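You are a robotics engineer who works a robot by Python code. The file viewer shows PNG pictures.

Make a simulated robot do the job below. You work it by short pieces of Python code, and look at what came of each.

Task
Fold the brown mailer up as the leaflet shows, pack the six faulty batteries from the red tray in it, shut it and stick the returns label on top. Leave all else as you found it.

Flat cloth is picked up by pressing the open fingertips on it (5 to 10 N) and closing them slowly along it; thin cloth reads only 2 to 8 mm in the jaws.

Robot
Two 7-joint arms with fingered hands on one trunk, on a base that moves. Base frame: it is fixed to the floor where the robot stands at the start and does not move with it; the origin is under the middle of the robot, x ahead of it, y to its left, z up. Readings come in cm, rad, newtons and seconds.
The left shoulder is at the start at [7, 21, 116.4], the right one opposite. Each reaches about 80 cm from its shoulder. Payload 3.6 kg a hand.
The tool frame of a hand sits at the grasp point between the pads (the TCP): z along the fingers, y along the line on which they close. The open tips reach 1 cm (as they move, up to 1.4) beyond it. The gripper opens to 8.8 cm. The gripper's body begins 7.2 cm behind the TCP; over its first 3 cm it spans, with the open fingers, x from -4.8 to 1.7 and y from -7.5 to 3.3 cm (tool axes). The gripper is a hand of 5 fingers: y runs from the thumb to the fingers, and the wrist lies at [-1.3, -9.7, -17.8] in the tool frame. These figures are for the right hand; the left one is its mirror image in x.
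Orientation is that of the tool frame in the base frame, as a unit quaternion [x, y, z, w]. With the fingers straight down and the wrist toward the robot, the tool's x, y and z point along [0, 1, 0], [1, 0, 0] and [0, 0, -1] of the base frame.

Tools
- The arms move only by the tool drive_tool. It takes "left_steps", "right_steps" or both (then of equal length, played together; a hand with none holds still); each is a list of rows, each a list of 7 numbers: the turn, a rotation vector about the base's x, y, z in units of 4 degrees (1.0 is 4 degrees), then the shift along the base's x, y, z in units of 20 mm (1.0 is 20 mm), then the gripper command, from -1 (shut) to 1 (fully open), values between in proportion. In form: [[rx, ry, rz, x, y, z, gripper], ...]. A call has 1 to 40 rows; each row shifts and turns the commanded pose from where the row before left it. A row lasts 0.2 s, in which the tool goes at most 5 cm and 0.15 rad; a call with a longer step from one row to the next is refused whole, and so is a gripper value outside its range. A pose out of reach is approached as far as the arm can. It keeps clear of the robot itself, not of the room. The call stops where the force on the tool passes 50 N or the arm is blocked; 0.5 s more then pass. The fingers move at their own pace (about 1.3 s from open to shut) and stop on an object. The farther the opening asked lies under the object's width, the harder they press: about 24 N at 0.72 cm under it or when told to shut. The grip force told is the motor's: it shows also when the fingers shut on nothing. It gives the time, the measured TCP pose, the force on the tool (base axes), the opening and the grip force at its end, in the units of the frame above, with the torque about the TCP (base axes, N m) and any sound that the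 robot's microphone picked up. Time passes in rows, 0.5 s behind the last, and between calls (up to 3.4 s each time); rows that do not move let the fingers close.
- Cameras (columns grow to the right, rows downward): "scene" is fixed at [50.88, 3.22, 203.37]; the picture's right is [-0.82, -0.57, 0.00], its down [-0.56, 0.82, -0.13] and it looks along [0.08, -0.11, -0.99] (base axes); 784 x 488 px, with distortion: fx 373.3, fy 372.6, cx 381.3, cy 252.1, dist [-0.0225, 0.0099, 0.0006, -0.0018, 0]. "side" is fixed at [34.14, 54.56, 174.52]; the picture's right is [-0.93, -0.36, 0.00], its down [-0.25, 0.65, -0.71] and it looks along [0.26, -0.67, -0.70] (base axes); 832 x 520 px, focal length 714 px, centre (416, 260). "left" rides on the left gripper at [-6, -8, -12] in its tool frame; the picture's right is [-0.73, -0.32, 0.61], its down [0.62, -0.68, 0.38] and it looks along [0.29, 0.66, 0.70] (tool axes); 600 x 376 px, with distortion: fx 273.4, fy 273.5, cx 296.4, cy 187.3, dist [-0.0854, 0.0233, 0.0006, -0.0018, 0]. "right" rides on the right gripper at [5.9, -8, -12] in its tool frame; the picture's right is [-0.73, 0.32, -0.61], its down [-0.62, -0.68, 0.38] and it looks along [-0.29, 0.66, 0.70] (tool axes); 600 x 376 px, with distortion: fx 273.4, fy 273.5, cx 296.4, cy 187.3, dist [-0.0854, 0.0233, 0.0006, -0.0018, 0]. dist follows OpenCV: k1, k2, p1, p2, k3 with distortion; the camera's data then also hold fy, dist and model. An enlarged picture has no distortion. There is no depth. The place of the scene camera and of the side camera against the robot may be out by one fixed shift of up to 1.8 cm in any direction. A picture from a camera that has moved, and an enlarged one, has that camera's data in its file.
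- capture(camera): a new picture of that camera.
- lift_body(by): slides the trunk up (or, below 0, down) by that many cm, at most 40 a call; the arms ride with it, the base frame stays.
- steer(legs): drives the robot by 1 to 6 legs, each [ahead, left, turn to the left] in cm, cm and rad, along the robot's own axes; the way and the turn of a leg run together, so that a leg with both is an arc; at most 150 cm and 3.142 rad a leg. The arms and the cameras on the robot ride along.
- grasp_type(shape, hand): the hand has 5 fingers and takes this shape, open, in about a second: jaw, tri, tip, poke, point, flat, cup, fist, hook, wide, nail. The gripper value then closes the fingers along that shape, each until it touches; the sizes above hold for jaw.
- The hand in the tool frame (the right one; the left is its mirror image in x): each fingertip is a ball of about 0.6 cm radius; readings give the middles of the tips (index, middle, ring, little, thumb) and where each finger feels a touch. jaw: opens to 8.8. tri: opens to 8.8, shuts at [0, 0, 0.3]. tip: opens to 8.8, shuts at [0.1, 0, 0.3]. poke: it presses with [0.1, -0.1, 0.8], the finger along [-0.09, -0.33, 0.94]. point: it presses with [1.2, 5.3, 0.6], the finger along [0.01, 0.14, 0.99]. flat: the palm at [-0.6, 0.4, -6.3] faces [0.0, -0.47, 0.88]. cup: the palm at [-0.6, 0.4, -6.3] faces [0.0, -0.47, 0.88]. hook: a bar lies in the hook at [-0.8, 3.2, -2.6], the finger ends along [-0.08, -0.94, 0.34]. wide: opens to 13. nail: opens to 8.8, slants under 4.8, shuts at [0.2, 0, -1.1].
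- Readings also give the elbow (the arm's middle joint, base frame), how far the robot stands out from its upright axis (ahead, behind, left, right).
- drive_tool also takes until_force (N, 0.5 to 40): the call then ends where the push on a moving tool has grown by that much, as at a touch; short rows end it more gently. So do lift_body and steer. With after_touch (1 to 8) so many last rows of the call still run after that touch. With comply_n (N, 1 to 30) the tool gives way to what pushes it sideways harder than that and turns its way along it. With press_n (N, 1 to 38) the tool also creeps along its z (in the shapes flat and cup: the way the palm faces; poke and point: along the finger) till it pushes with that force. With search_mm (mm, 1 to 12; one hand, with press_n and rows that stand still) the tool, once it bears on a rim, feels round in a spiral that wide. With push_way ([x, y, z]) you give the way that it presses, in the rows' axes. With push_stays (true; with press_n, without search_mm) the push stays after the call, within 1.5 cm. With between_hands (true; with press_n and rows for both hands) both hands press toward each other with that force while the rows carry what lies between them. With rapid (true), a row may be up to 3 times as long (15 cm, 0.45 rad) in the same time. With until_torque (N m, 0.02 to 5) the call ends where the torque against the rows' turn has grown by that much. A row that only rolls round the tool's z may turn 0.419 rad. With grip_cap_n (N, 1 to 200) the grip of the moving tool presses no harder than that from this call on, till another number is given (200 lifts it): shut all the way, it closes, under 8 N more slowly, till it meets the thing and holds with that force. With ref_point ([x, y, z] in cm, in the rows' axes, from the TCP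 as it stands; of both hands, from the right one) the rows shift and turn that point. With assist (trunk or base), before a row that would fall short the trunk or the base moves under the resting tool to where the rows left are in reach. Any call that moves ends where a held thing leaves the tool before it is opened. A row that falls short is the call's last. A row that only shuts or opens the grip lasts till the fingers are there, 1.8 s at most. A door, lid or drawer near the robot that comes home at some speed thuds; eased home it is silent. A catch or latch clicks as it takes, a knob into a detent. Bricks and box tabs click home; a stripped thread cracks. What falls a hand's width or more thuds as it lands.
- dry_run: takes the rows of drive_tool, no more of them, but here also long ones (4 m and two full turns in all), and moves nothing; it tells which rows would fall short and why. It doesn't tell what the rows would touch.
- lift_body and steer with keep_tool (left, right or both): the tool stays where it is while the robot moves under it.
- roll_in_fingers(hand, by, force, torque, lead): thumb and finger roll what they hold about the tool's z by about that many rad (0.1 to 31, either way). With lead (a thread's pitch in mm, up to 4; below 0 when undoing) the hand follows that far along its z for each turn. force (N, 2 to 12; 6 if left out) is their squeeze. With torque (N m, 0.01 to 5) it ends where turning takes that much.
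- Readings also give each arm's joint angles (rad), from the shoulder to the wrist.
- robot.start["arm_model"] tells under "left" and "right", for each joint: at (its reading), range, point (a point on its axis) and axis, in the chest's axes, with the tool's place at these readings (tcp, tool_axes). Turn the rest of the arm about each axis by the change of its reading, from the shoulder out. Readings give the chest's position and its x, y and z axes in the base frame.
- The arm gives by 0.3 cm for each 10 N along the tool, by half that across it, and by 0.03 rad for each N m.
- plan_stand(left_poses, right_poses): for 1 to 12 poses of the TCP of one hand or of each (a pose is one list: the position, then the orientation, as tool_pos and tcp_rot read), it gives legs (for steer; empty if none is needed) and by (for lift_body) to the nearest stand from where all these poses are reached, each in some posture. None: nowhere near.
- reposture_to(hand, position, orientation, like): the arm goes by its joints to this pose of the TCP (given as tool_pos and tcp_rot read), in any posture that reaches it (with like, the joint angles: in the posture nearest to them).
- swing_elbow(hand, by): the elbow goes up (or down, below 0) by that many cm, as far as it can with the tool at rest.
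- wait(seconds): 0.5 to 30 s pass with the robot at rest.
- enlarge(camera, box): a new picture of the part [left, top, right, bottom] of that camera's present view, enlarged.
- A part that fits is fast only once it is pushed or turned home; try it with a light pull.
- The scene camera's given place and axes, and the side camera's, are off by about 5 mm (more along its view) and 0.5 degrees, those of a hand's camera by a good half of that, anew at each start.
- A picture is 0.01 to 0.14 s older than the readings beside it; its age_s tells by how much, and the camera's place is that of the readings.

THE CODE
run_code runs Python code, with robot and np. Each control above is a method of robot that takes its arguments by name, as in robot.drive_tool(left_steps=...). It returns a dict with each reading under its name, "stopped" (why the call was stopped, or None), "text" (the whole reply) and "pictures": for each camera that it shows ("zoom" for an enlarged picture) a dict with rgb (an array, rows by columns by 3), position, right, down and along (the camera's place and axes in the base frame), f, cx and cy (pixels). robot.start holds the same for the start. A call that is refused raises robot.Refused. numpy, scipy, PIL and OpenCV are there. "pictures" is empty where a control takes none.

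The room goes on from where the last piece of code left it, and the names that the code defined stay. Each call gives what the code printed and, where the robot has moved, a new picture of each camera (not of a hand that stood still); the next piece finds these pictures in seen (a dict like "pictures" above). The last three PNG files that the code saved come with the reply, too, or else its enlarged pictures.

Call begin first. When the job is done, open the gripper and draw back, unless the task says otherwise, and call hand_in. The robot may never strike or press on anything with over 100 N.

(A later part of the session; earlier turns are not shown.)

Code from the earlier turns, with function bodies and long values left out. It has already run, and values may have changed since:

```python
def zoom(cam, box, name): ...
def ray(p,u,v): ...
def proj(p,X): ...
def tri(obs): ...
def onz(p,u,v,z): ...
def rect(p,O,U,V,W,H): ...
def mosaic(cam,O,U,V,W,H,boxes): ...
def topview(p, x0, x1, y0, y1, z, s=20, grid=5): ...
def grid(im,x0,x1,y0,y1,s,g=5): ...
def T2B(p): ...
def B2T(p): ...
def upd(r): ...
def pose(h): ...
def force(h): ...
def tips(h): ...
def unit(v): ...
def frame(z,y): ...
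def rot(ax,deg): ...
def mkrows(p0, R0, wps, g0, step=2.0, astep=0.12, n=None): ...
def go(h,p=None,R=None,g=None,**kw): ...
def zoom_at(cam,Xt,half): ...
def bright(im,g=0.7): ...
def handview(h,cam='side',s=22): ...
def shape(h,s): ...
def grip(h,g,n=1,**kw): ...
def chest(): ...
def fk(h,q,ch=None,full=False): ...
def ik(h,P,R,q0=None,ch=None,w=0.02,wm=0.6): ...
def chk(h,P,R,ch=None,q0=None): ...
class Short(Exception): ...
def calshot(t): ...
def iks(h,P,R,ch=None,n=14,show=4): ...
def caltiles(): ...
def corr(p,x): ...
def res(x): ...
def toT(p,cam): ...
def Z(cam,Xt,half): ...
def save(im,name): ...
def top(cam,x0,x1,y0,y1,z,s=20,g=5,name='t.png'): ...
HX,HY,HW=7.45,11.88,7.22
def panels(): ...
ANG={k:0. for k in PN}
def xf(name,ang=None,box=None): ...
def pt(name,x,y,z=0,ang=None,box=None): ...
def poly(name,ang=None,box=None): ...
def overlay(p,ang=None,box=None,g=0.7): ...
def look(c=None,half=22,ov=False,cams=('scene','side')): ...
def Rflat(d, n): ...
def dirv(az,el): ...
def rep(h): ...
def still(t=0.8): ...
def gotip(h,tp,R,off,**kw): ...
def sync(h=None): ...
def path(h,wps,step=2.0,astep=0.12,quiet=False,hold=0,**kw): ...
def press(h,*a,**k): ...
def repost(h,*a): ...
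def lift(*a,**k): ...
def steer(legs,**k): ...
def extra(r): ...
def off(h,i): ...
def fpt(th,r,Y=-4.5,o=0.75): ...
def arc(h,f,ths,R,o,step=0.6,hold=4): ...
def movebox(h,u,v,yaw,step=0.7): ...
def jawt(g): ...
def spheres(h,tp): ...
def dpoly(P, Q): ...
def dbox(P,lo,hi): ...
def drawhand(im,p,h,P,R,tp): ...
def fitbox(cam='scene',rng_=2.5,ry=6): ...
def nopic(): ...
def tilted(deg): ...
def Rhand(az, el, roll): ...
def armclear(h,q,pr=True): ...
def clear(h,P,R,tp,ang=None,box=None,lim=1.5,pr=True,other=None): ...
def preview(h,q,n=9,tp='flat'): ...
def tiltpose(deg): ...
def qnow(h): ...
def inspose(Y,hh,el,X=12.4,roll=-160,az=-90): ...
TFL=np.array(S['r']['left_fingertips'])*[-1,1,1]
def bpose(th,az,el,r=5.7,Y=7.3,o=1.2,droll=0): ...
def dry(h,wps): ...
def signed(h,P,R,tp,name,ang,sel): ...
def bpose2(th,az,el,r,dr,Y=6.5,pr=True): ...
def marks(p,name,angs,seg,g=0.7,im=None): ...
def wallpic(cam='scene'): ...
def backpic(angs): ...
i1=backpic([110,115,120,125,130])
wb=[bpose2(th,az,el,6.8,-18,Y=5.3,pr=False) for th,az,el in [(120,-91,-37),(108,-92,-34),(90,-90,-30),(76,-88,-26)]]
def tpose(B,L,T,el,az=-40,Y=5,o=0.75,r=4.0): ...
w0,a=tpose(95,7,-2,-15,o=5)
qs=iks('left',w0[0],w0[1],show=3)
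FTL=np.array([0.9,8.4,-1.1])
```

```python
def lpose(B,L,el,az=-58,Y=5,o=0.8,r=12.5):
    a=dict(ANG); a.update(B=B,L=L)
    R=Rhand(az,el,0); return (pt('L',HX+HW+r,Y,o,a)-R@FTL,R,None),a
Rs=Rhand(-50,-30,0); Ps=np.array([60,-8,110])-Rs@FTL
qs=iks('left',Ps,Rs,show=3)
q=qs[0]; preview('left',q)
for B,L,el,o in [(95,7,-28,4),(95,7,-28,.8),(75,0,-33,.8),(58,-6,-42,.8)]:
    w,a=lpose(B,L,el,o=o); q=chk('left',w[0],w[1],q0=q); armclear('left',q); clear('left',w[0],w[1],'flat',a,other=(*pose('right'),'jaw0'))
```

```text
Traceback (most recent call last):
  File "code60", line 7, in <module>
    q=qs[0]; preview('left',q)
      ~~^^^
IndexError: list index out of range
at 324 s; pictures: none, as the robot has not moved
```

```python
Rs=Rhand(-55,-35,0); Ps=np.array([65,-8,107])-Rs@FTL
qs=iks('left',Ps,Rs,show=3)
q=qs[0]; preview('left',q)
for B,L,el,o in [(95,7,-28,4),(95,7,-28,.8),(75,0,-33,.8),(58,-6,-42,.8)]:
    w,a=lpose(B,L,el,o=o); q=chk('left',w[0],w[1],q0=q); armclear('left',q); clear('left',w[0],w[1],'flat',a,other=(*pose('right'),'jaw0'))
```

```text
left c 0.0136 marg 0.17 [ 0.79  1.46 -0.97  2.34  1.17 -0.72  0.3 ] elb [ 39.  34. 123.] wr [ 54.   9. 121.]
left c 0.0178 marg 0.17 [-0.54  1.94  0.18  2.34  0.98 -0.34  0.71] elb [ 42.  32. 135.] wr [ 54.   9. 121.]
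left c 0.0383 marg 0.17 [ 1.15  1.47 -1.35  2.34 -1.97  0.68 -2.81] elb [ 40.  34. 125.] wr [ 54.   9. 121.]
  tcp [ 62.  12. 120.] wr [ 50.  28. 123.] elb [ 24.  37. 134.] disp (15.5, 'Lt') disp 23.9
  tcp [ 65.  11. 120.] wr [ 51.  25. 123.] elb [ 26.  37. 133.] disp (15.2, 'Mt') disp 22.7
  tcp [ 68.  11. 119.] wr [ 52.  23. 122.] elb [ 28.  37. 132.] disp (14.4, 'Mt') disp 21.8
  tcp [ 69.  10. 117.] wr [ 53.  20. 122.] elb [ 30.  37. 131.] disp (13.3, 'It') disp 21.3
  tcp [ 70.   9. 114.] wr [ 53.  18. 121.] elb [ 32.  37. 129.] disp (12.1, 'Tt') disp 20.8
  tcp [ 69.   7. 111.] wr [ 54.  16. 121.] elb [ 34.  36. 128.] disp (12.5, 'Tt') disp 20.5
  tcp [ 67.   4. 108.] wr [ 54.  13. 121.] elb [ 36.  36. 127.] disp (14.5, 'cam') disp 20.2
  tcp [ 63.   1. 106.] wr [ 54.  11. 121.] elb [ 38.  35. 125.] Dl (12.0, 'It') disp 20.1
  tcp [ 60.  -2. 105.] wr [ 54.   9. 121.] elb [ 39.  34. 123.] Dl (9.6, 'It') disp 20.1
left err 0.00 minmarg 0.21 j4 q [ 1.22  0.71 -1.54  2.3   0.48 -1.04  1.06] elb [ 53.  17. 118.] wr [ 47. -11. 118.]
    arm {}
    
left err 0.00 minmarg 0.30 j4 q [ 1.26  0.74 -1.52  2.22  0.56 -0.96  0.99] elb [ 53.  18. 119.] wr [ 51. -11. 118.]
    arm {}
    L:-0.6/R T:-0.4/L Dl:0.2/L
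left err 0.00 minmarg 0.58 j6 q [ 1.37  0.71 -1.52  1.91  0.92 -0.83  0.67] elb [ 54.  17. 121.] wr [ 59. -12. 120.]
    arm {}
    L:-0.7/L T:-0.7/L Dl:0.4/L
left err 0.00 minmarg 0.52 j6 q [ 1.39  0.59 -1.5   1.55  1.23 -0.89  0.31] elb [ 55.  13. 122.] wr [ 67. -14. 121.]
    arm {}
    L:-0.7/Lt T:-0.7/Lt Dl:0.9/Lt
at 324 s; pictures: none, as the robot has not moved
```

```python
repost('left',Ps,Rs,qs[0])
path('left',[(np.array([57,-18,107])-Rs@FTL,Rs,None),lpose(95,7,-28,o=4)[0]],step=2)
path('left',[lpose(95,7,-28,o=1.5)[0],lpose(85,2,-30,o=1.5)[0],lpose(75,-2,-33,o=1.5)[0],lpose(62,-7,-40,o=1.5)[0]],step=0.8,hold=3)
i1=backpic([50,55,60,65,70])
path('left',[lpose(75,-2,-33,o=1.5)[0],lpose(88,5,-30,o=2)[0],lpose(95,7,-28,o=4)[0]],step=1.2,hold=2)
fitbox()
save(np.hstack([i1,wallpic()]),'w.png')
```

```text
L [ 59.57  -1.81 104.66] F [ 0.4 -0.7  0.1]   gap 0.0 q [ 0.8  1.5 -1.   2.4  1.2 -0.7  0.3] elb [ 39.  34. 123.]
   left hand out of reach, approached as far as the arm can : row 5 (row 5: joint 4 at its end (1 is at the shoulder); short by 0.8 cm and 0.0 rad)
L [ 54.76  -8.41 104.46] F [ 0.5 -0.4  0. ]   gap 0.0 q [ 0.8  1.2 -1.   2.5  0.9 -1.   0.6] elb [ 43.  31. 119.]
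Traceback (most recent call last):
  File "code62", line 3, in <module>
    path('left',[(np.array([57,-18,107])-Rs@FTL,Rs,None),lpose(95,7,-28,o=4)[0]],step=2)
    ~~~~^^^^^^^^^^^^^^^^^^^^^^^^^^^^^^^^^^^^^^^^^^^^^^^^^^^^^^^^^^^^^^^^^^^^^^^^^^^^^^^^
  File "code25", line 18, in path
    rep(h); raise Short(str(r['stopped']))
            ^^^^^^^^^^^^^^^^^^^^^^^^^^^^^^
Short: None
at 332 s; pictures: scene, left, side
```

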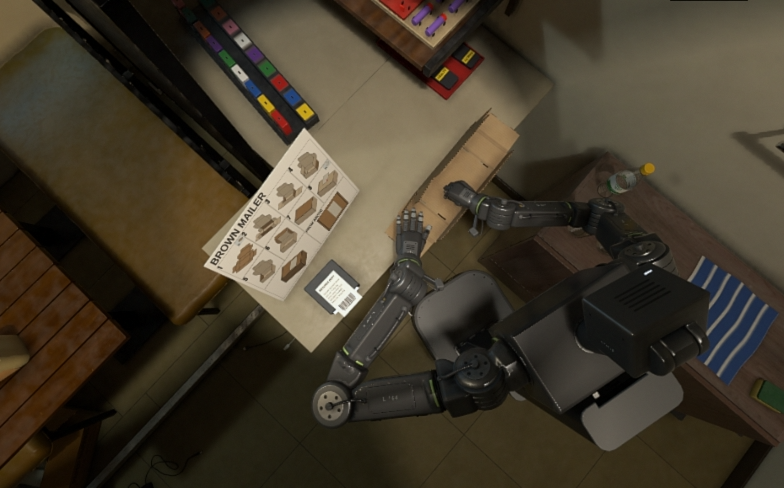

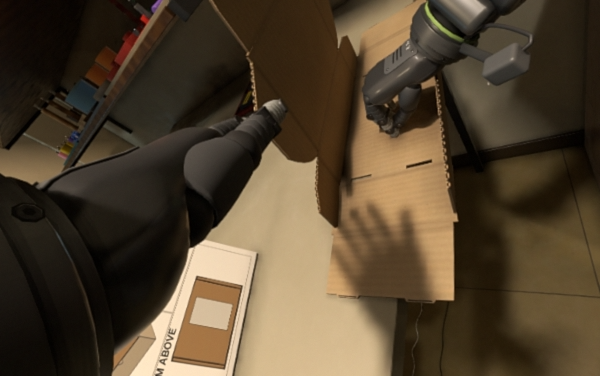

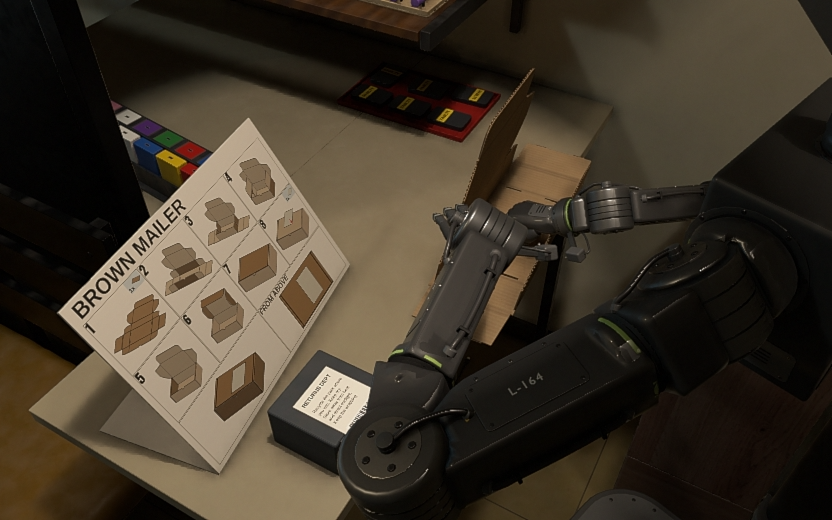

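```python
Rm=Rhand(-68,-33,0)
W=[(np.array([58,-16,103.5])-Rm@FTL,Rm,None),(np.array([57.5,-24,104])-Rm@FTL,Rm,None),lpose(95,7,-28,o=4.5)[0]]
q=qnow('left')
for w in W: q=chk('left',w[0],w[1],q0=q); clear('left',w[0],w[1],'flat',other=(*pose('right'),'jaw0'),lim=3)
path('left',W,step=2)
path('left',[lpose(95,7,-28,o=1.5)[0],lpose(85,2,-30,o=1.5)[0],lpose(75,-2,-33,o=1.5)[0],lpose(62,-7,-40,o=1.5)[0]],step=0.8,hold=3)
i1=backpic([50,55,60,65,70])
path('left',[lpose(75,-2,-33,o=1.5)[0],lpose(88,5,-30,o=2)[0],lpose(95,7,-28,o=4)[0]],step=1.2,hold=2)
fitbox()
save(np.hstack([i1,wallpic()]),'w.png')
```

```text
left err 0.00 minmarg 0.11 j4 q [ 0.73  1.26 -1.06  2.4   0.98 -0.73  0.29] elb [ 42.  32. 118.] wr [ 51.   4. 117.]
    
left err 0.00 minmarg 0.17 j4 q [ 0.82  0.93 -1.11  2.35  0.81 -0.97  0.46] elb [ 47.  24. 113.] wr [ 50.  -4. 117.]
    Dl:0.6/L
left err 0.00 minmarg 0.20 j4 q [ 1.06  0.7  -1.37  2.31  0.48 -1.12  0.95] elb [ 52.  17. 114.] wr [ 47. -11. 118.]
    L:2.0/Lt T:2.4/L Dl:2.3/Lt
L [ 53.06 -24.08 103.36] F [-0.6  0.   0. ]   gap 0.0 q [ 0.8  0.6 -1.1  2.3  0.5 -1.2  0.7] elb [ 49.  16. 108.]
L [ 69.76 -23.12 103.95] F [ 0.   0.  -0.1]  mean [-0.01 -0.16  0.29]  gap 0.0 q [ 1.1  0.5 -1.   1.7  1.  -1.1  0.2] elb [ 53.  13. 114.]
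L [ 53.75 -24.24 103.41] F [-0.1  0.8  0.3]  mean [ 0.41  0.19 -0.25]  gap 0.0 q [ 0.8  0.6 -1.1  2.3  0.5 -1.2  0.7] elb [ 49.  16. 109.]
box [ 58.62 -35.18   2.34] slots [0.88 0.02 0.9  0.9 ]
at 347 s; pictures: scene, left, side, w.png
```

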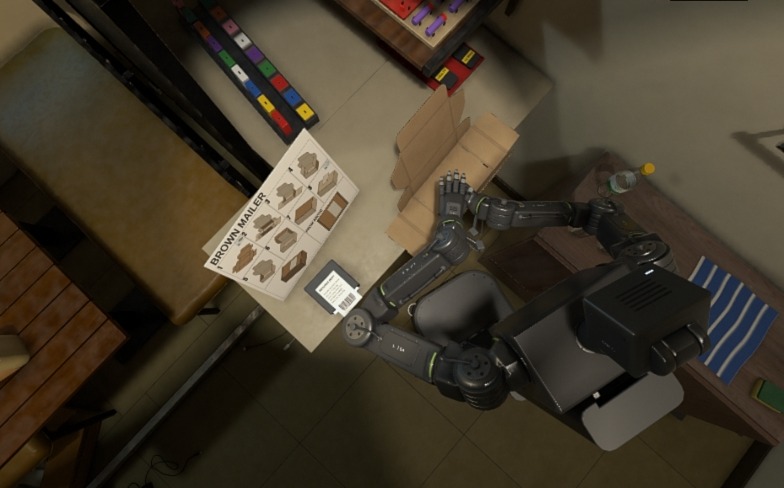

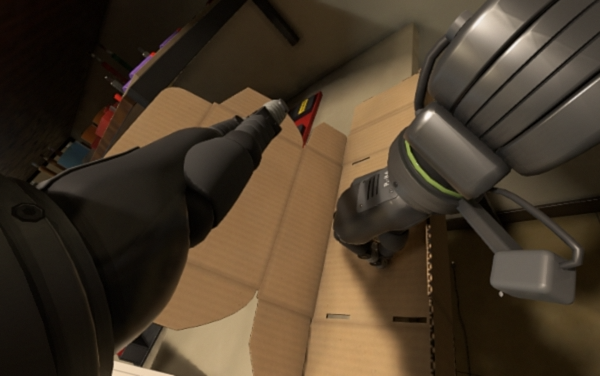

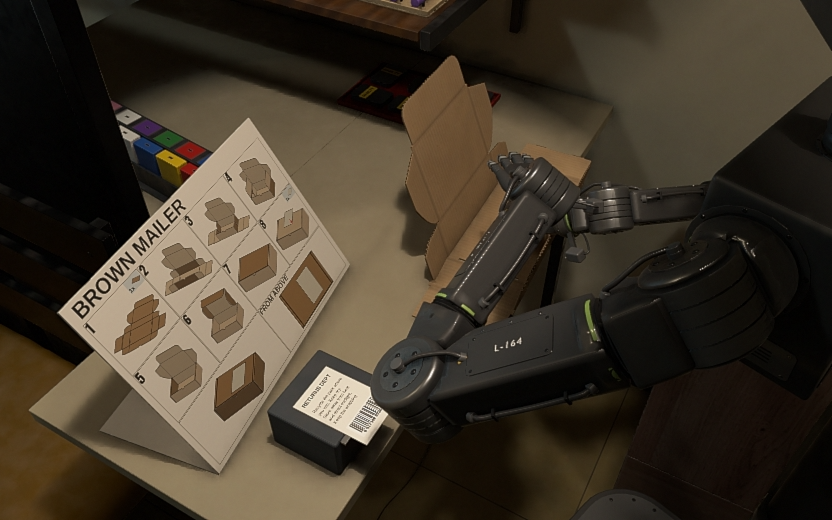

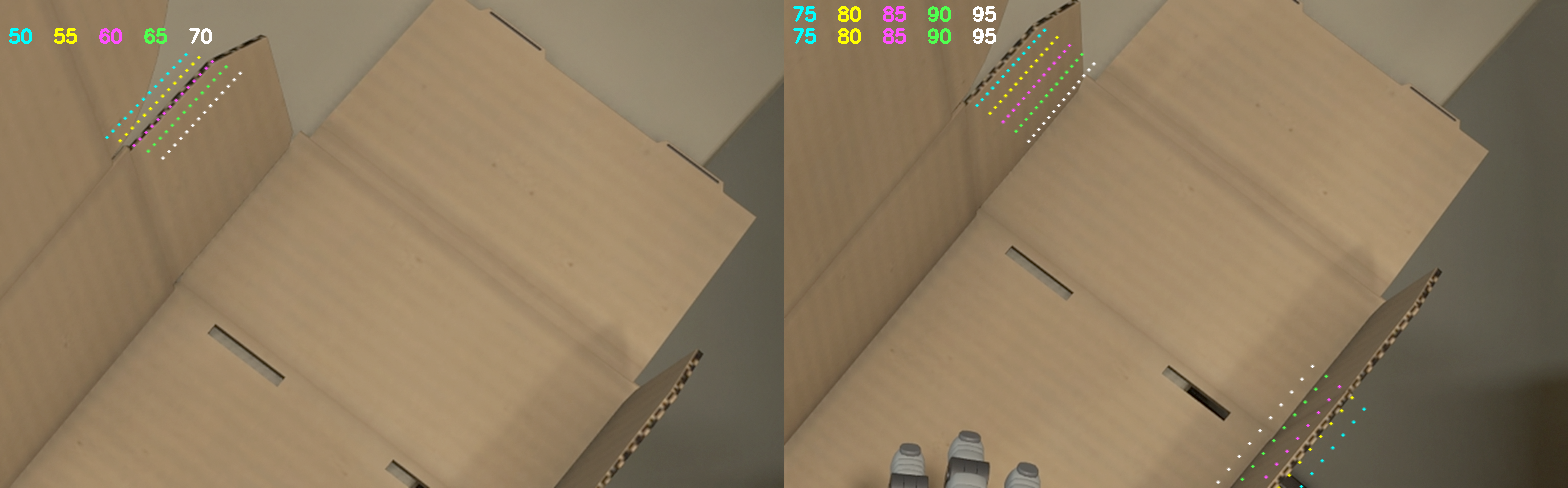

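```python
ANG.update(B=71.5,L=0,T=-2,Dl=8,Bel=3)
FTL=np.array([0.95,8.6,-1.4])
w1=inspose(26,14,-33,X=8,roll=-40,az=-75); w2=inspose(26,12,-30,X=13,roll=-115,az=-85)
w3=bpose2(62,-88,-26,6.8,-10,Y=20,pr=False) if False else inspose(20,7.5,-26,X=13.5,roll=-125,az=-88)
w4=bpose2(64,-88,-26,6.8,-10,Y=5.3)
W=[(np.array([58,-16,103.5])-Rm@FTL,Rm,None),w1,w2,w3,w4]
q=qnow('left')
for w in W: q=chk('left',w[0],w[1],q0=q); armclear('left',q); clear('left',w[0],w[1],TFL,other=(*pose('right'),'jaw0'),lim=2)
dry('left',W)
```

```text
64 contact Lt [ 4.8  8.7 -0.9] o 2.8
left err 0.00 minmarg 0.12 j4 q [ 0.29  1.11 -0.56  2.4   1.01 -0.91  0.11] elb [ 40.  31. 113.] wr [ 50.   4. 116.]
    arm {}
    
left err 0.00 minmarg 0.41 j6 q [ 0.24  1.08 -0.34  1.98  1.67 -1.    0.02] elb [ 39.  31. 112.] wr [ 61.  11. 115.]
    arm {}
    
left err 0.00 minmarg 0.30 j6 q [ 0.54  0.97 -0.57  1.59  2.09 -1.11  0.84] elb [ 44.  27. 112.] wr [ 69.  12. 112.]
    arm {}
    
left err 0.00 minmarg 0.32 j6 q [ 0.58  0.76 -0.64  1.41  2.08 -1.09  0.86] elb [ 45.  22. 108.] wr [ 71.   7. 106.]
    arm {}
    
left err 0.00 minmarg 0.55 j6 q [ 0.69  0.47 -0.81  1.31  1.87 -0.86  1.01] elb [ 48.  13. 106.] wr [ 69.  -8. 104.]
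    arm {}
    B:0.6/Lt L:0.1/T Bel:0.4/palm Dl:-1.4/palm
every row is in reach
left fingertips at the last pose, as now bent (base frame): [[68.0, -38.4, 94.7], [67.1, -38.4, 92.8], [65.9, -37.1, 91.9], [64.4, -34.7, 91.6], [68.8, -36.2, 98.5]]
at 347 s; pictures: scene, side
```

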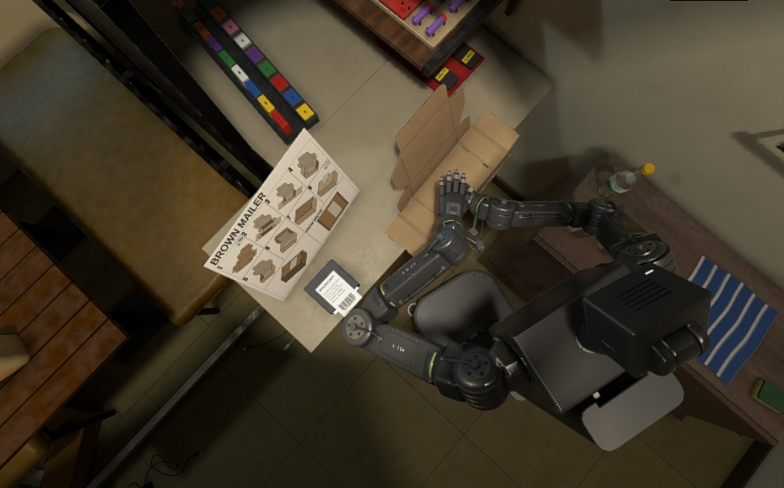

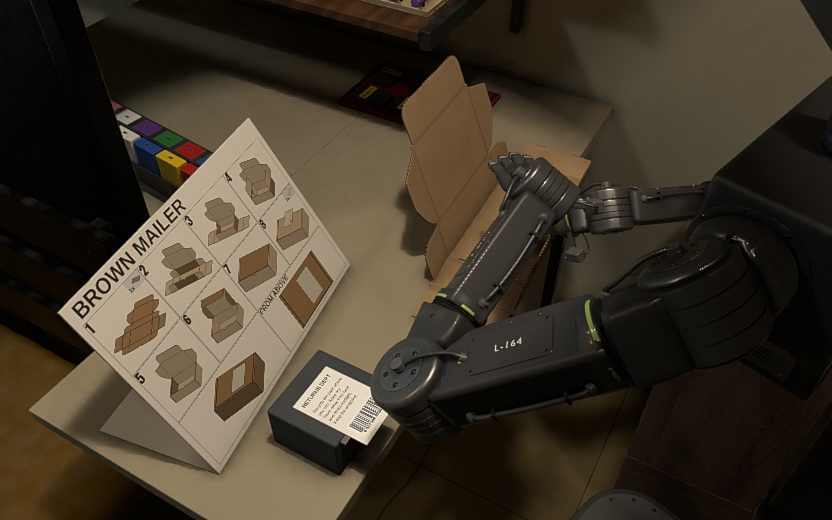

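```python
ANG.update(Dl=3)
SEQ=[(58,-93,-13,5.8),(72,-97,-14,6.0),(88,-98,-20,6.4),(100,-97,-27,6.6),(112,-95,-33,6.6),(122,-93,-38,6.6),(128,-92,-40,6.6)]
w3=inspose(20,5.0,-24,X=13.8,roll=-128,az=-88); w3b=inspose(13,4.2,-17,X=13.8,roll=-130,az=-91)
W=[(np.array([58,-16,103.5])-Rm@FTL,Rm,None),w1,w2,w3,w3b]
q=qnow('left')
for w in W: q=chk('left',w[0],w[1],q0=q)
for w in W[3:]: clear('left',w[0],w[1],TFL,lim=2)
WB=[]
for th,az,el,r_ in SEQ:
    w=bpose2(th,az,el,r_,-12,Y=6); a=dict(ANG); a['B']=max(th,71.5); WB.append(w)
    q=chk('left',w[0],w[1],q0=q); armclear('left',q); clear('left',w[0],w[1],TFL,a,other=(*pose('right'),'jaw0'))
dry('left',W+WB)
```

```text
left err 0.00 minmarg 0.12 j4 q [ 0.29  1.11 -0.56  2.4   1.01 -0.91  0.11] elb [ 40.  31. 113.] wr [ 50.   4. 116.]
left err 0.00 minmarg 0.41 j6 q [ 0.24  1.08 -0.34  1.98  1.67 -1.    0.02] elb [ 39.  31. 112.] wr [ 61.  11. 115.]
left err 0.00 minmarg 0.30 j6 q [ 0.54  0.97 -0.57  1.59  2.09 -1.11  0.84] elb [ 44.  27. 112.] wr [ 69.  12. 112.]
left err 0.00 minmarg 0.30 j6 q [ 0.56  0.71 -0.63  1.31  2.12 -1.11  0.79] elb [ 45.  21. 107.] wr [ 71.   7. 103.]
left err 0.00 minmarg 0.30 j6 q [ 0.65  0.54 -0.74  1.1   2.23 -1.11  0.65] elb [ 47.  15. 106.] wr [ 72.   1. 100.]
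    disp:2.8/wrist
    
58 contact Lt [ 3.2  9.3 -1.3] o 2.4
left err 0.00 minmarg 0.38 j6 q [ 0.65  0.4  -0.75  1.05  2.24 -1.03  0.66] elb [ 47.  11. 105.] wr [70. -5. 98.]
    arm {'disp': 2.3, 'table': 4.8}
    B:0.7/Lt Bel:0.1/palm Dl:1.0/T
72 contact Lt [ 3.6  9.6 -1.7] o 2.1
left err 0.00 minmarg 0.31 j6 q [ 0.67  0.42 -0.76  1.09  2.18 -1.1   0.49] elb [ 47.  12. 105.] wr [71. -5. 99.]
    arm {'disp': 3.0}
    B:-0.0/Lt L:0.8/T Bel:-0.2/palm Dl:-0.7/T
88 contact Lt [ 4.3  9.9 -2. ] o 1.7
left err 0.00 minmarg 0.36 j6 q [ 0.68  0.5  -0.82  1.29  2.03 -1.05  0.43] elb [ 47.  14. 106.] wr [ 69.  -6. 103.]
    arm {'disp': 4.3}
    B:-0.0/Lt L:0.7/T Bel:0.7/palm Dl:-0.3/T
100 contact Lt [ 4.9 10.1 -2.3] o 1.5
left err 0.00 minmarg 0.42 j6 q [ 0.71  0.56 -0.89  1.46  1.86 -0.99  0.47] elb [ 48.  15. 107.] wr [ 67.  -7. 106.]
    arm {}
    B:0.0/Lt L:0.7/T Bel:0.8/L Dl:0.1/T
112 contact Lt [ 5.1 10.2 -2.6] o 1.1
left err 0.00 minmarg 0.45 j6 q [ 0.73  0.6  -0.96  1.6   1.68 -0.96  0.52] elb [ 48.  16. 108.] wr [ 65.  -8. 108.]
    arm {}
    B:-0.0/Lt L:0.7/T Bel:0.7/Lt Dl:0.4/T
122 contact Lt [ 5.3 10.3 -3. ] o 0.7
left err 0.00 minmarg 0.45 j6 q [ 0.76  0.62 -1.03  1.69  1.52 -0.96  0.56] elb [ 49.  16. 108.] wr [ 63.  -9. 109.]
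    arm {}
    B:0.0/Lt L:0.4/It Bel:0.7/Lt Dl:0.8/T other:3.1/It
128 contact Lt [ 5.3 10.3 -3.2] o 0.5
left err 0.00 minmarg 0.44 j6 q [ 0.77  0.63 -1.06  1.72  1.45 -0.97  0.55] elb [ 49.  17. 109.] wr [ 61. -10. 109.]
    arm {}
    B:0.0/Lt L:0.2/It Bel:0.7/Lt Dl:1.0/T other:2.0/It
every row is in reach
left fingertips at the last pose, as now bent (base frame): [[56.8, -37.4, 95.6], [58.0, -37.1, 93.8], [58.7, -35.5, 93.0], [59.5, -32.8, 92.7], [55.2, -35.4, 99.3]]
at 347 s; pictures: scene, side
```

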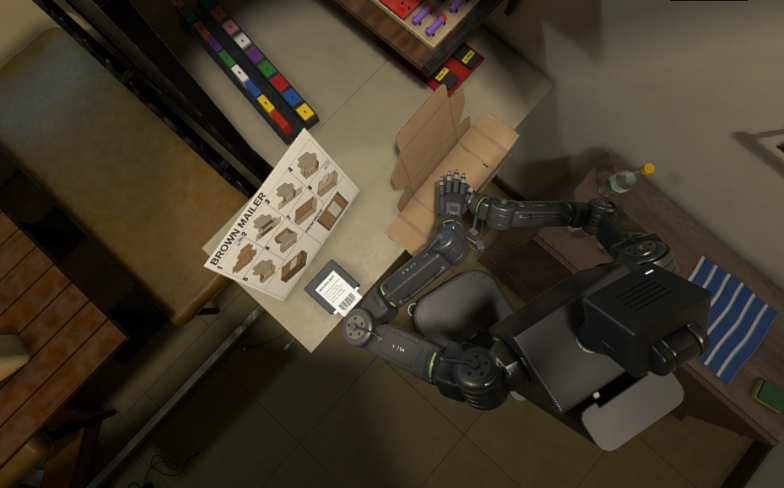

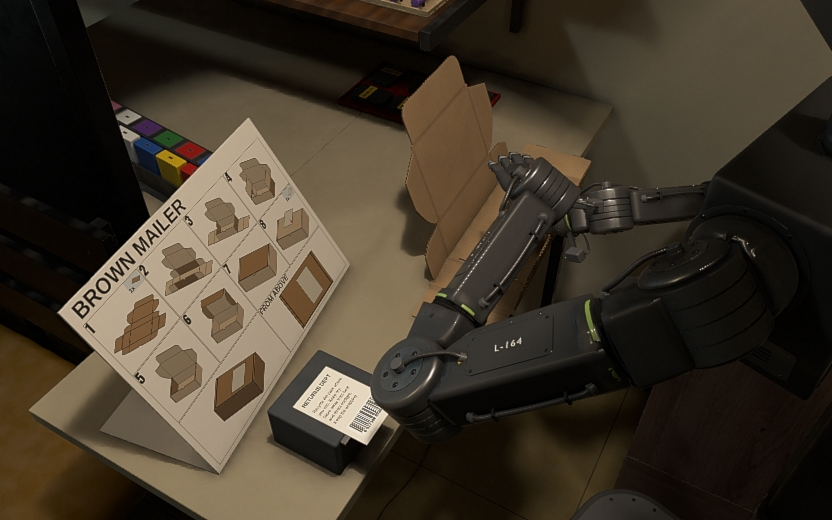

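```python
def bp(th,dr=-20):
    T=np.array(SEQ); az,el,r_=[np.interp(th,T[:,0],T[:,i]) for i in (1,2,3)]
    return bpose2(th,az,el,r_+0.6,dr,Y=6,pr=False)
path('left',W[:3],step=2.5)
path('left',W[3:]+[bp(58)],step=1.2); armclear('left',qnow('left'))
path('left',[bp(t) for t in (72,80,88)],step=0.6,hold=4)
path('left',[bp(t) for t in (95,102)],step=0.6,hold=4)
i1=backpic([85,90,95,100,105])
path('left',[bp(t) for t in (95,88,80,70,64)],step=0.8,hold=2)
i2=backpic([70,75,80,85,90])
save(np.hstack([i1,i2]),'w.png')
```

```text
L [ 65.33  -7.01 105.94] F [-0.2 -0.  -0.1]   gap 0.0 q [ 0.8  1.1 -1.   1.6  2.4 -0.9  0.7] elb [ 45.  29. 117.]
L [ 68.18 -25.07  99.21] F [-0.8 -0.2 -1. ]   gap 0.0 q [ 0.7  0.5 -0.9  1.   2.5 -1.   0.7] elb [ 49.  12. 106.]
    arm {'disp': 3.3}
L [ 62.48 -24.51 100.14] F [ 0.7  0.1 -0.2]  mean [ 0.58 -0.18 -0.49]  touch L gap 0.0 q [ 0.8  0.6 -1.   1.3  2.2 -1.   0.5] elb [ 49.  15. 108.]
L [ 59.59 -24.67  99.95] F [ 0.6 -0.1  0.2]  mean [ 0.71  0.   -0.52]  touch L gap 0.0 q [ 0.8  0.6 -1.1  1.5  2.  -0.9  0.6] elb [ 50.  17. 110.]
L [ 66.97 -24.65  99.72] F [ 0.1 -0.7  0.4]  mean [ 0.1  -0.12  0.45]  gap 0.0 q [ 0.7  0.5 -0.9  1.1  2.4 -1.   0.7] elb [ 48.  12. 106.]
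at 365 s; pictures: scene, left, side, w.png
```

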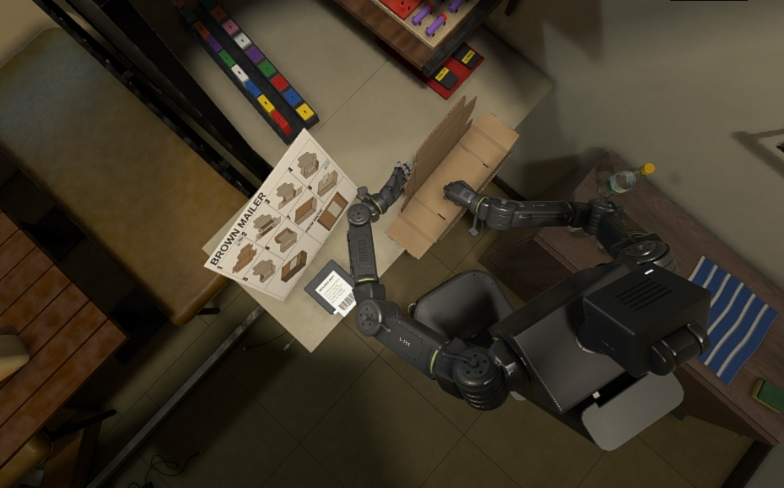

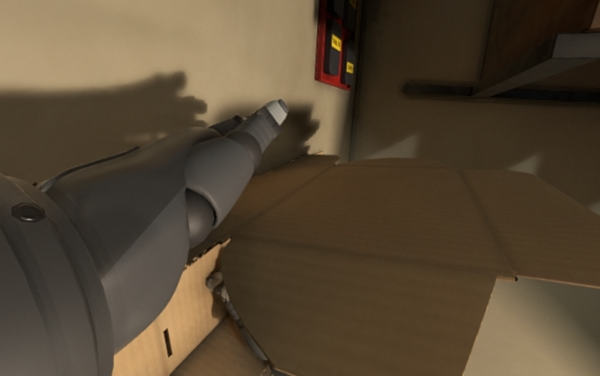

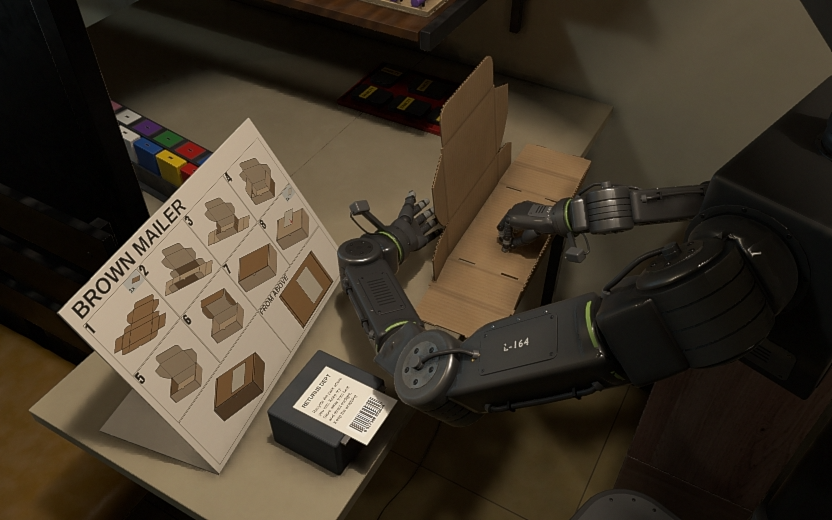

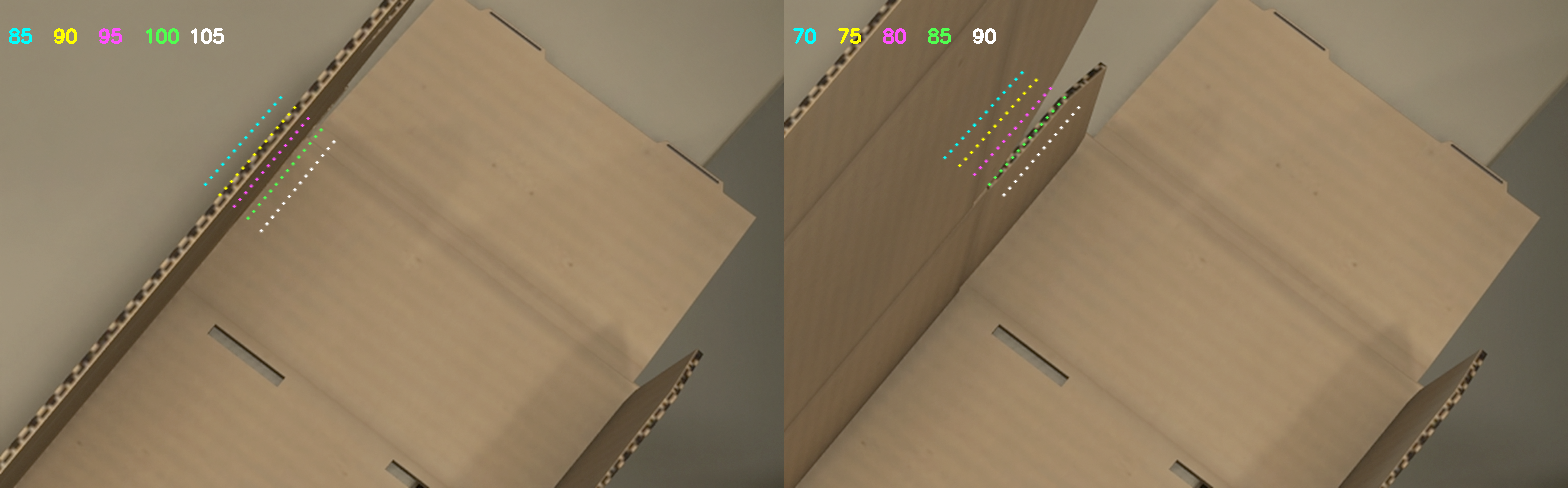

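```python
path('left',[bp(t) for t in (72,80,88,95,102,106)],step=0.6,hold=3)
path('left',[bp(t) for t in (95,88,80,72)],step=0.8,hold=2)
i2=backpic([75,80,85,90,95])
path('left',[inspose(22,7.5,-24,X=13,roll=-118,az=-88),inspose(27,13,-30,X=12,roll=-100,az=-83),inspose(40,20,-35,X=12,roll=-20,az=-50)],step=2)
ANG.update(B=89,L=-3,T=-2,Dl=0,Bel=3)
fitbox()
save(i2,'w.png')
look(c=[60,-35,100],half=19,ov=True)
```

```text
L [ 58.84 -24.79  99.5 ] F [0.8 1.1 1. ]  mean [1.25 0.51 0.29]  touch L gap 0.0 q [ 0.8  0.7 -1.1  1.6  1.9 -0.8  0.6] elb [ 50.  17. 110.]
L [ 65.5  -24.47  99.85] F [0.1 0.9 0. ]  mean [0.63 0.3  0.21]  gap 0.0 q [ 0.7  0.5 -0.9  1.1  2.4 -1.   0.6] elb [ 49.  13. 107.]
L [ 63.02   8.69 105.85] F [-0.9 -0.2  0.4]   gap 0.0 q [ 0.6  1.8 -0.8  2.1  2.  -0.5 -0.1] elb [ 35.  36. 131.]
box [ 58.62 -35.17   2.32] slots [0.89 0.93 0.89 0.91]
at 378 s; pictures: scene, left, side, w.png, scene_z.png, side_z.png
```

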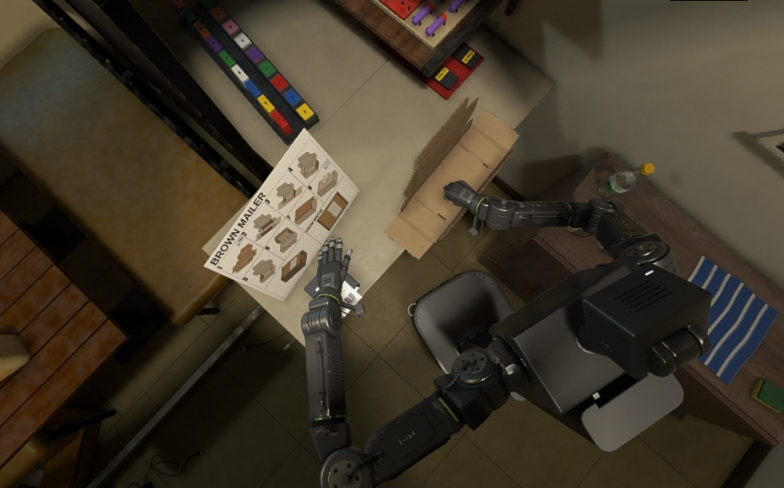

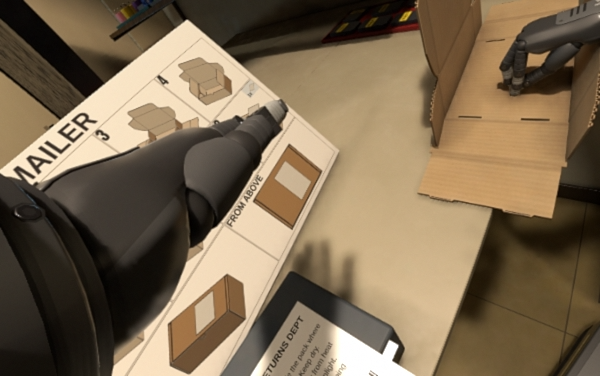

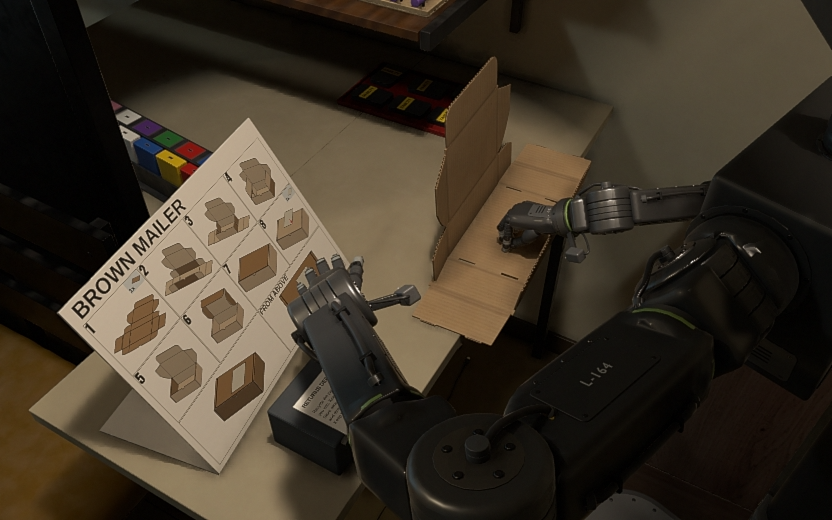

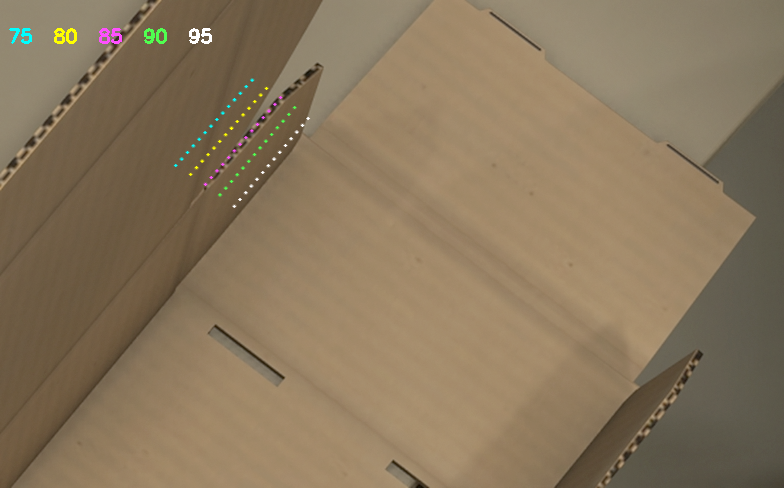

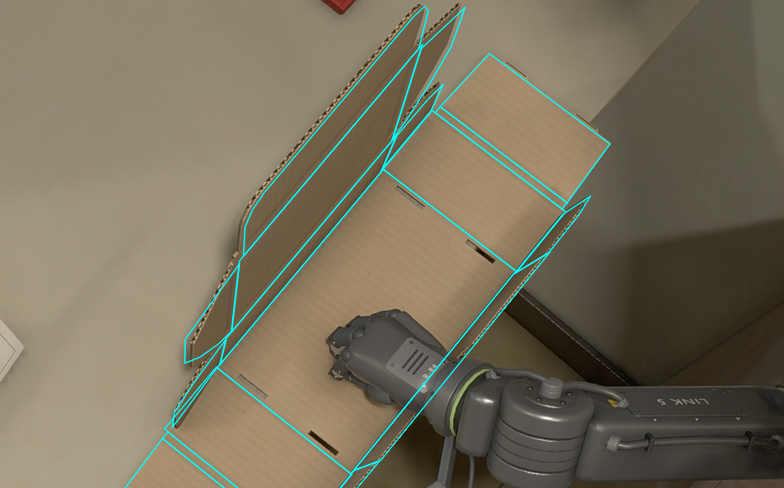

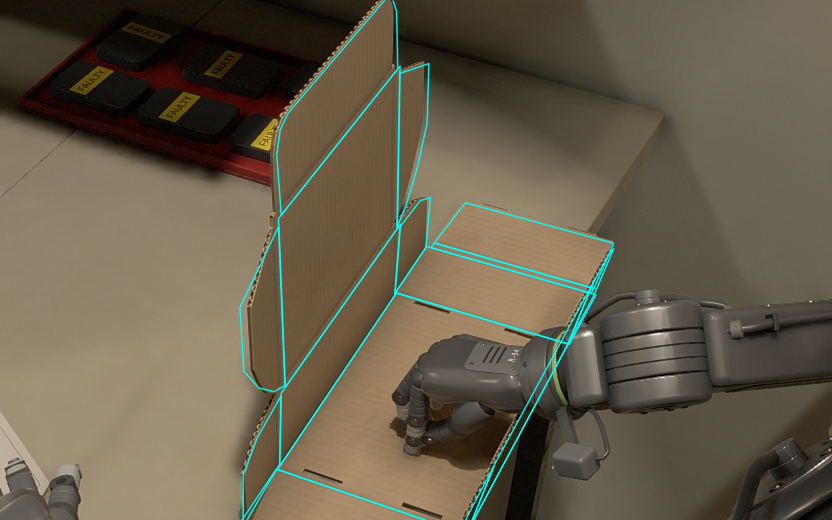

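```python
path('left',[inspose(27,13,-30,X=12,roll=-100,az=-83),inspose(22,7.5,-24,X=13,roll=-118,az=-88)],step=2.5)
path('left',[bp(t) for t in (70,80,88,95,102,110,118,124)],step=0.6,hold=3)
path('left',[bp(t) for t in (130,)],step=0.4,hold=3)
i1=backpic([115,120,125,130,135])
path('left',[bp(t) for t in (135,)],step=0.4,hold=3); rep('right')
i2=backpic([115,120,125,130,135])
save(np.hstack([i1,i2]),'w.png')
```

```text
L [ 65.74 -10.45 101.6 ] F [ 0.9 -0.3 -0.7]   gap 0.0 q [ 0.7  0.9 -0.9  1.4  2.3 -1.   0.6] elb [ 46.  25. 111.]
L [ 55.87 -24.43  97.48] F [ 3.8 -0.3 -0.1]  mean [ 3.82 -0.53  0.63]  touch RL gap 0.0 q [ 0.9  0.7 -1.3  1.7  1.6 -0.8  0.7] elb [ 51.  17. 112.]
L [ 54.99 -24.3   96.57] F [ 2.4 -0.8  1.6]  mean [2.53 0.38 1.26]  touch MRL gap 0.0 q [ 0.9  0.7 -1.3  1.8  1.5 -0.8  0.7] elb [ 51.  17. 112.]
L [ 54.68 -23.85  95.68] F [ 2.  -1.2  1.9]  mean [ 2.17 -0.56  1.98]  touch MR gap 0.0 q [ 0.9  0.7 -1.3  1.8  1.5 -0.8  0.6] elb [ 51.  18. 112.]
R [ 57.26 -29.68  89.04] F [-1.2  0.7 20.9]  mean [-0.26  0.27 21.25]  touch M gap 0.02 q [ 0.4  0.6 -1.   2.  -0.1 -1.   0.9] elb [ 20. -50. 102.]
at 396 s; pictures: scene, left, side, w.png
```

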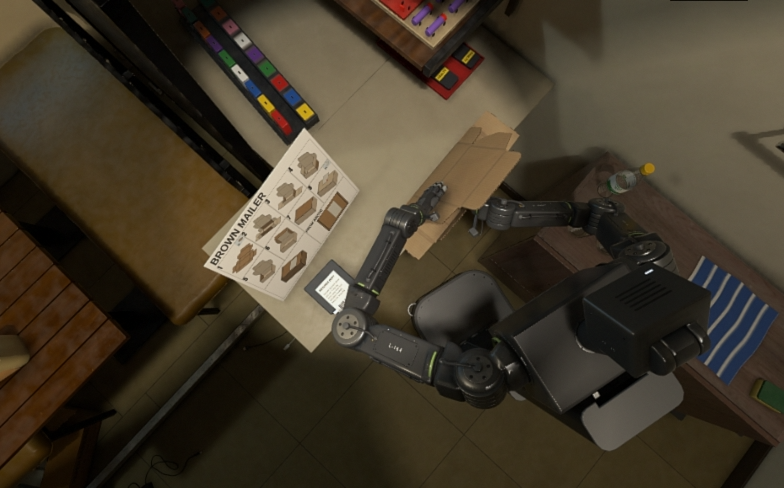

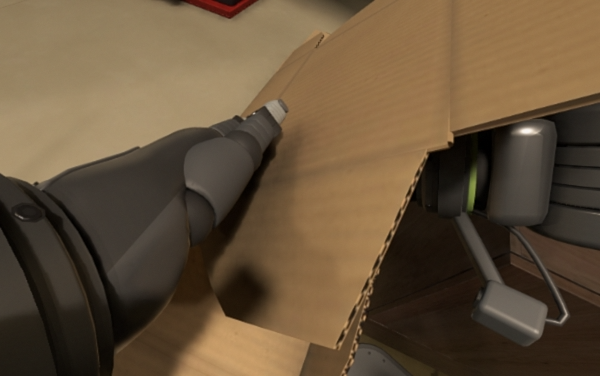

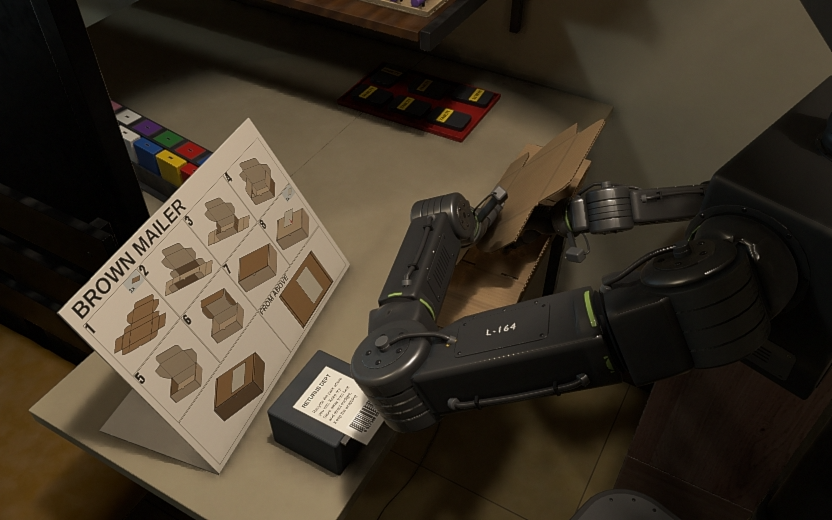

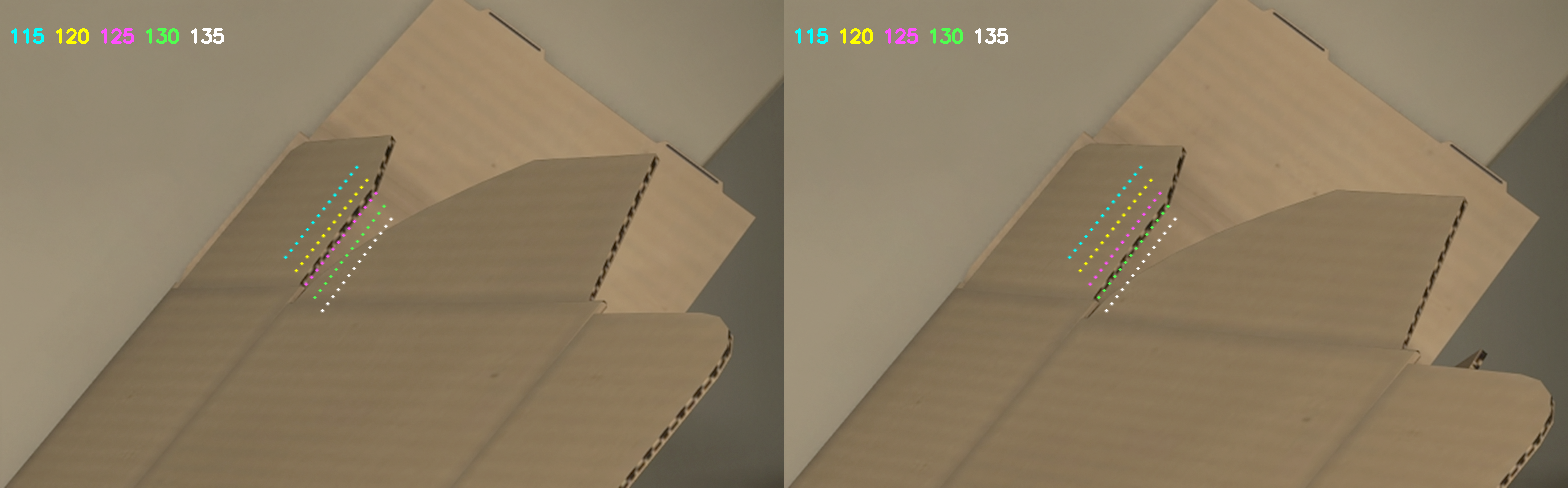

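```python
path('left',[bp(t) for t in (122,110,100,90,80)],step=0.8,hold=2)
i1=backpic([85,90,95,100,105])
path('left',[inspose(22,8,-24,X=12,roll=-112,az=-88),inspose(27,13,-30,X=11,roll=-100,az=-83),inspose(26,14,-33,X=6,roll=-40,az=-75)],step=2)
FTL=np.array([0.9,8.4,-1.1])
ANG.update(B=96,L=7,Dl=18)
path('left',[(np.array([58,-15,103.5])-Rm@FTL,Rm,None),(np.array([57.2,-24,104])-Rm@FTL,Rm,None),lpose(96,7,-28,o=4.5)[0]],step=2)
path('left',[lpose(95,5,-28,o=1.5)[0],lpose(89,-5,-30,o=1.5)[0]],step=0.5,hold=3)
i2=backpic([80,85,90,95,100])
path('left',[lpose(95,7,-28,o=3)[0]],step=1,hold=2)
i3=backpic([80,85,90,95,100])
save(np.hstack([i1[:,:500],i2[:,:500],i3[:,:500]]),'w.png')
```

```text
L [ 64.01 -24.42 100.23] F [-1.3  0.   0. ]  mean [ 0.16 -0.05 -0.32]  gap 0.0 q [ 0.8  0.5 -1.   1.2  2.3 -1.   0.6] elb [ 49.  14. 107.]
L [ 57.72  -3.7  101.03] F [ 0.2 -0.1 -1.2]   gap 0.0 q [ 0.5  1.3 -0.8  2.1  1.8 -0.7 -0. ] elb [ 40.  33. 120.]
L [ 52.87 -24.13 103.54] F [-0.2 -0.3 -0.5]   gap 0.0 q [ 0.7  0.6 -1.   2.3  0.4 -1.3  0.6] elb [ 48.  15. 107.]
L [ 60.69 -23.65 104.81] F [-0.6 -0.5  0. ]  mean [0.21 0.06 0.27]  gap 0.0 q [ 0.8  0.6 -0.9  2.1  0.7 -1.2  0.5] elb [ 50.  16. 110.]
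L [ 54.76 -23.98 103.66] F [-0.3  0.2  0.1]  mean [ 0.03  0.03 -0.16]  gap 0.0 q [ 0.7  0.6 -1.   2.3  0.5 -1.2  0.6] elb [ 48.  16. 107.]
at 415 s; pictures: scene, left, side, w.png
```

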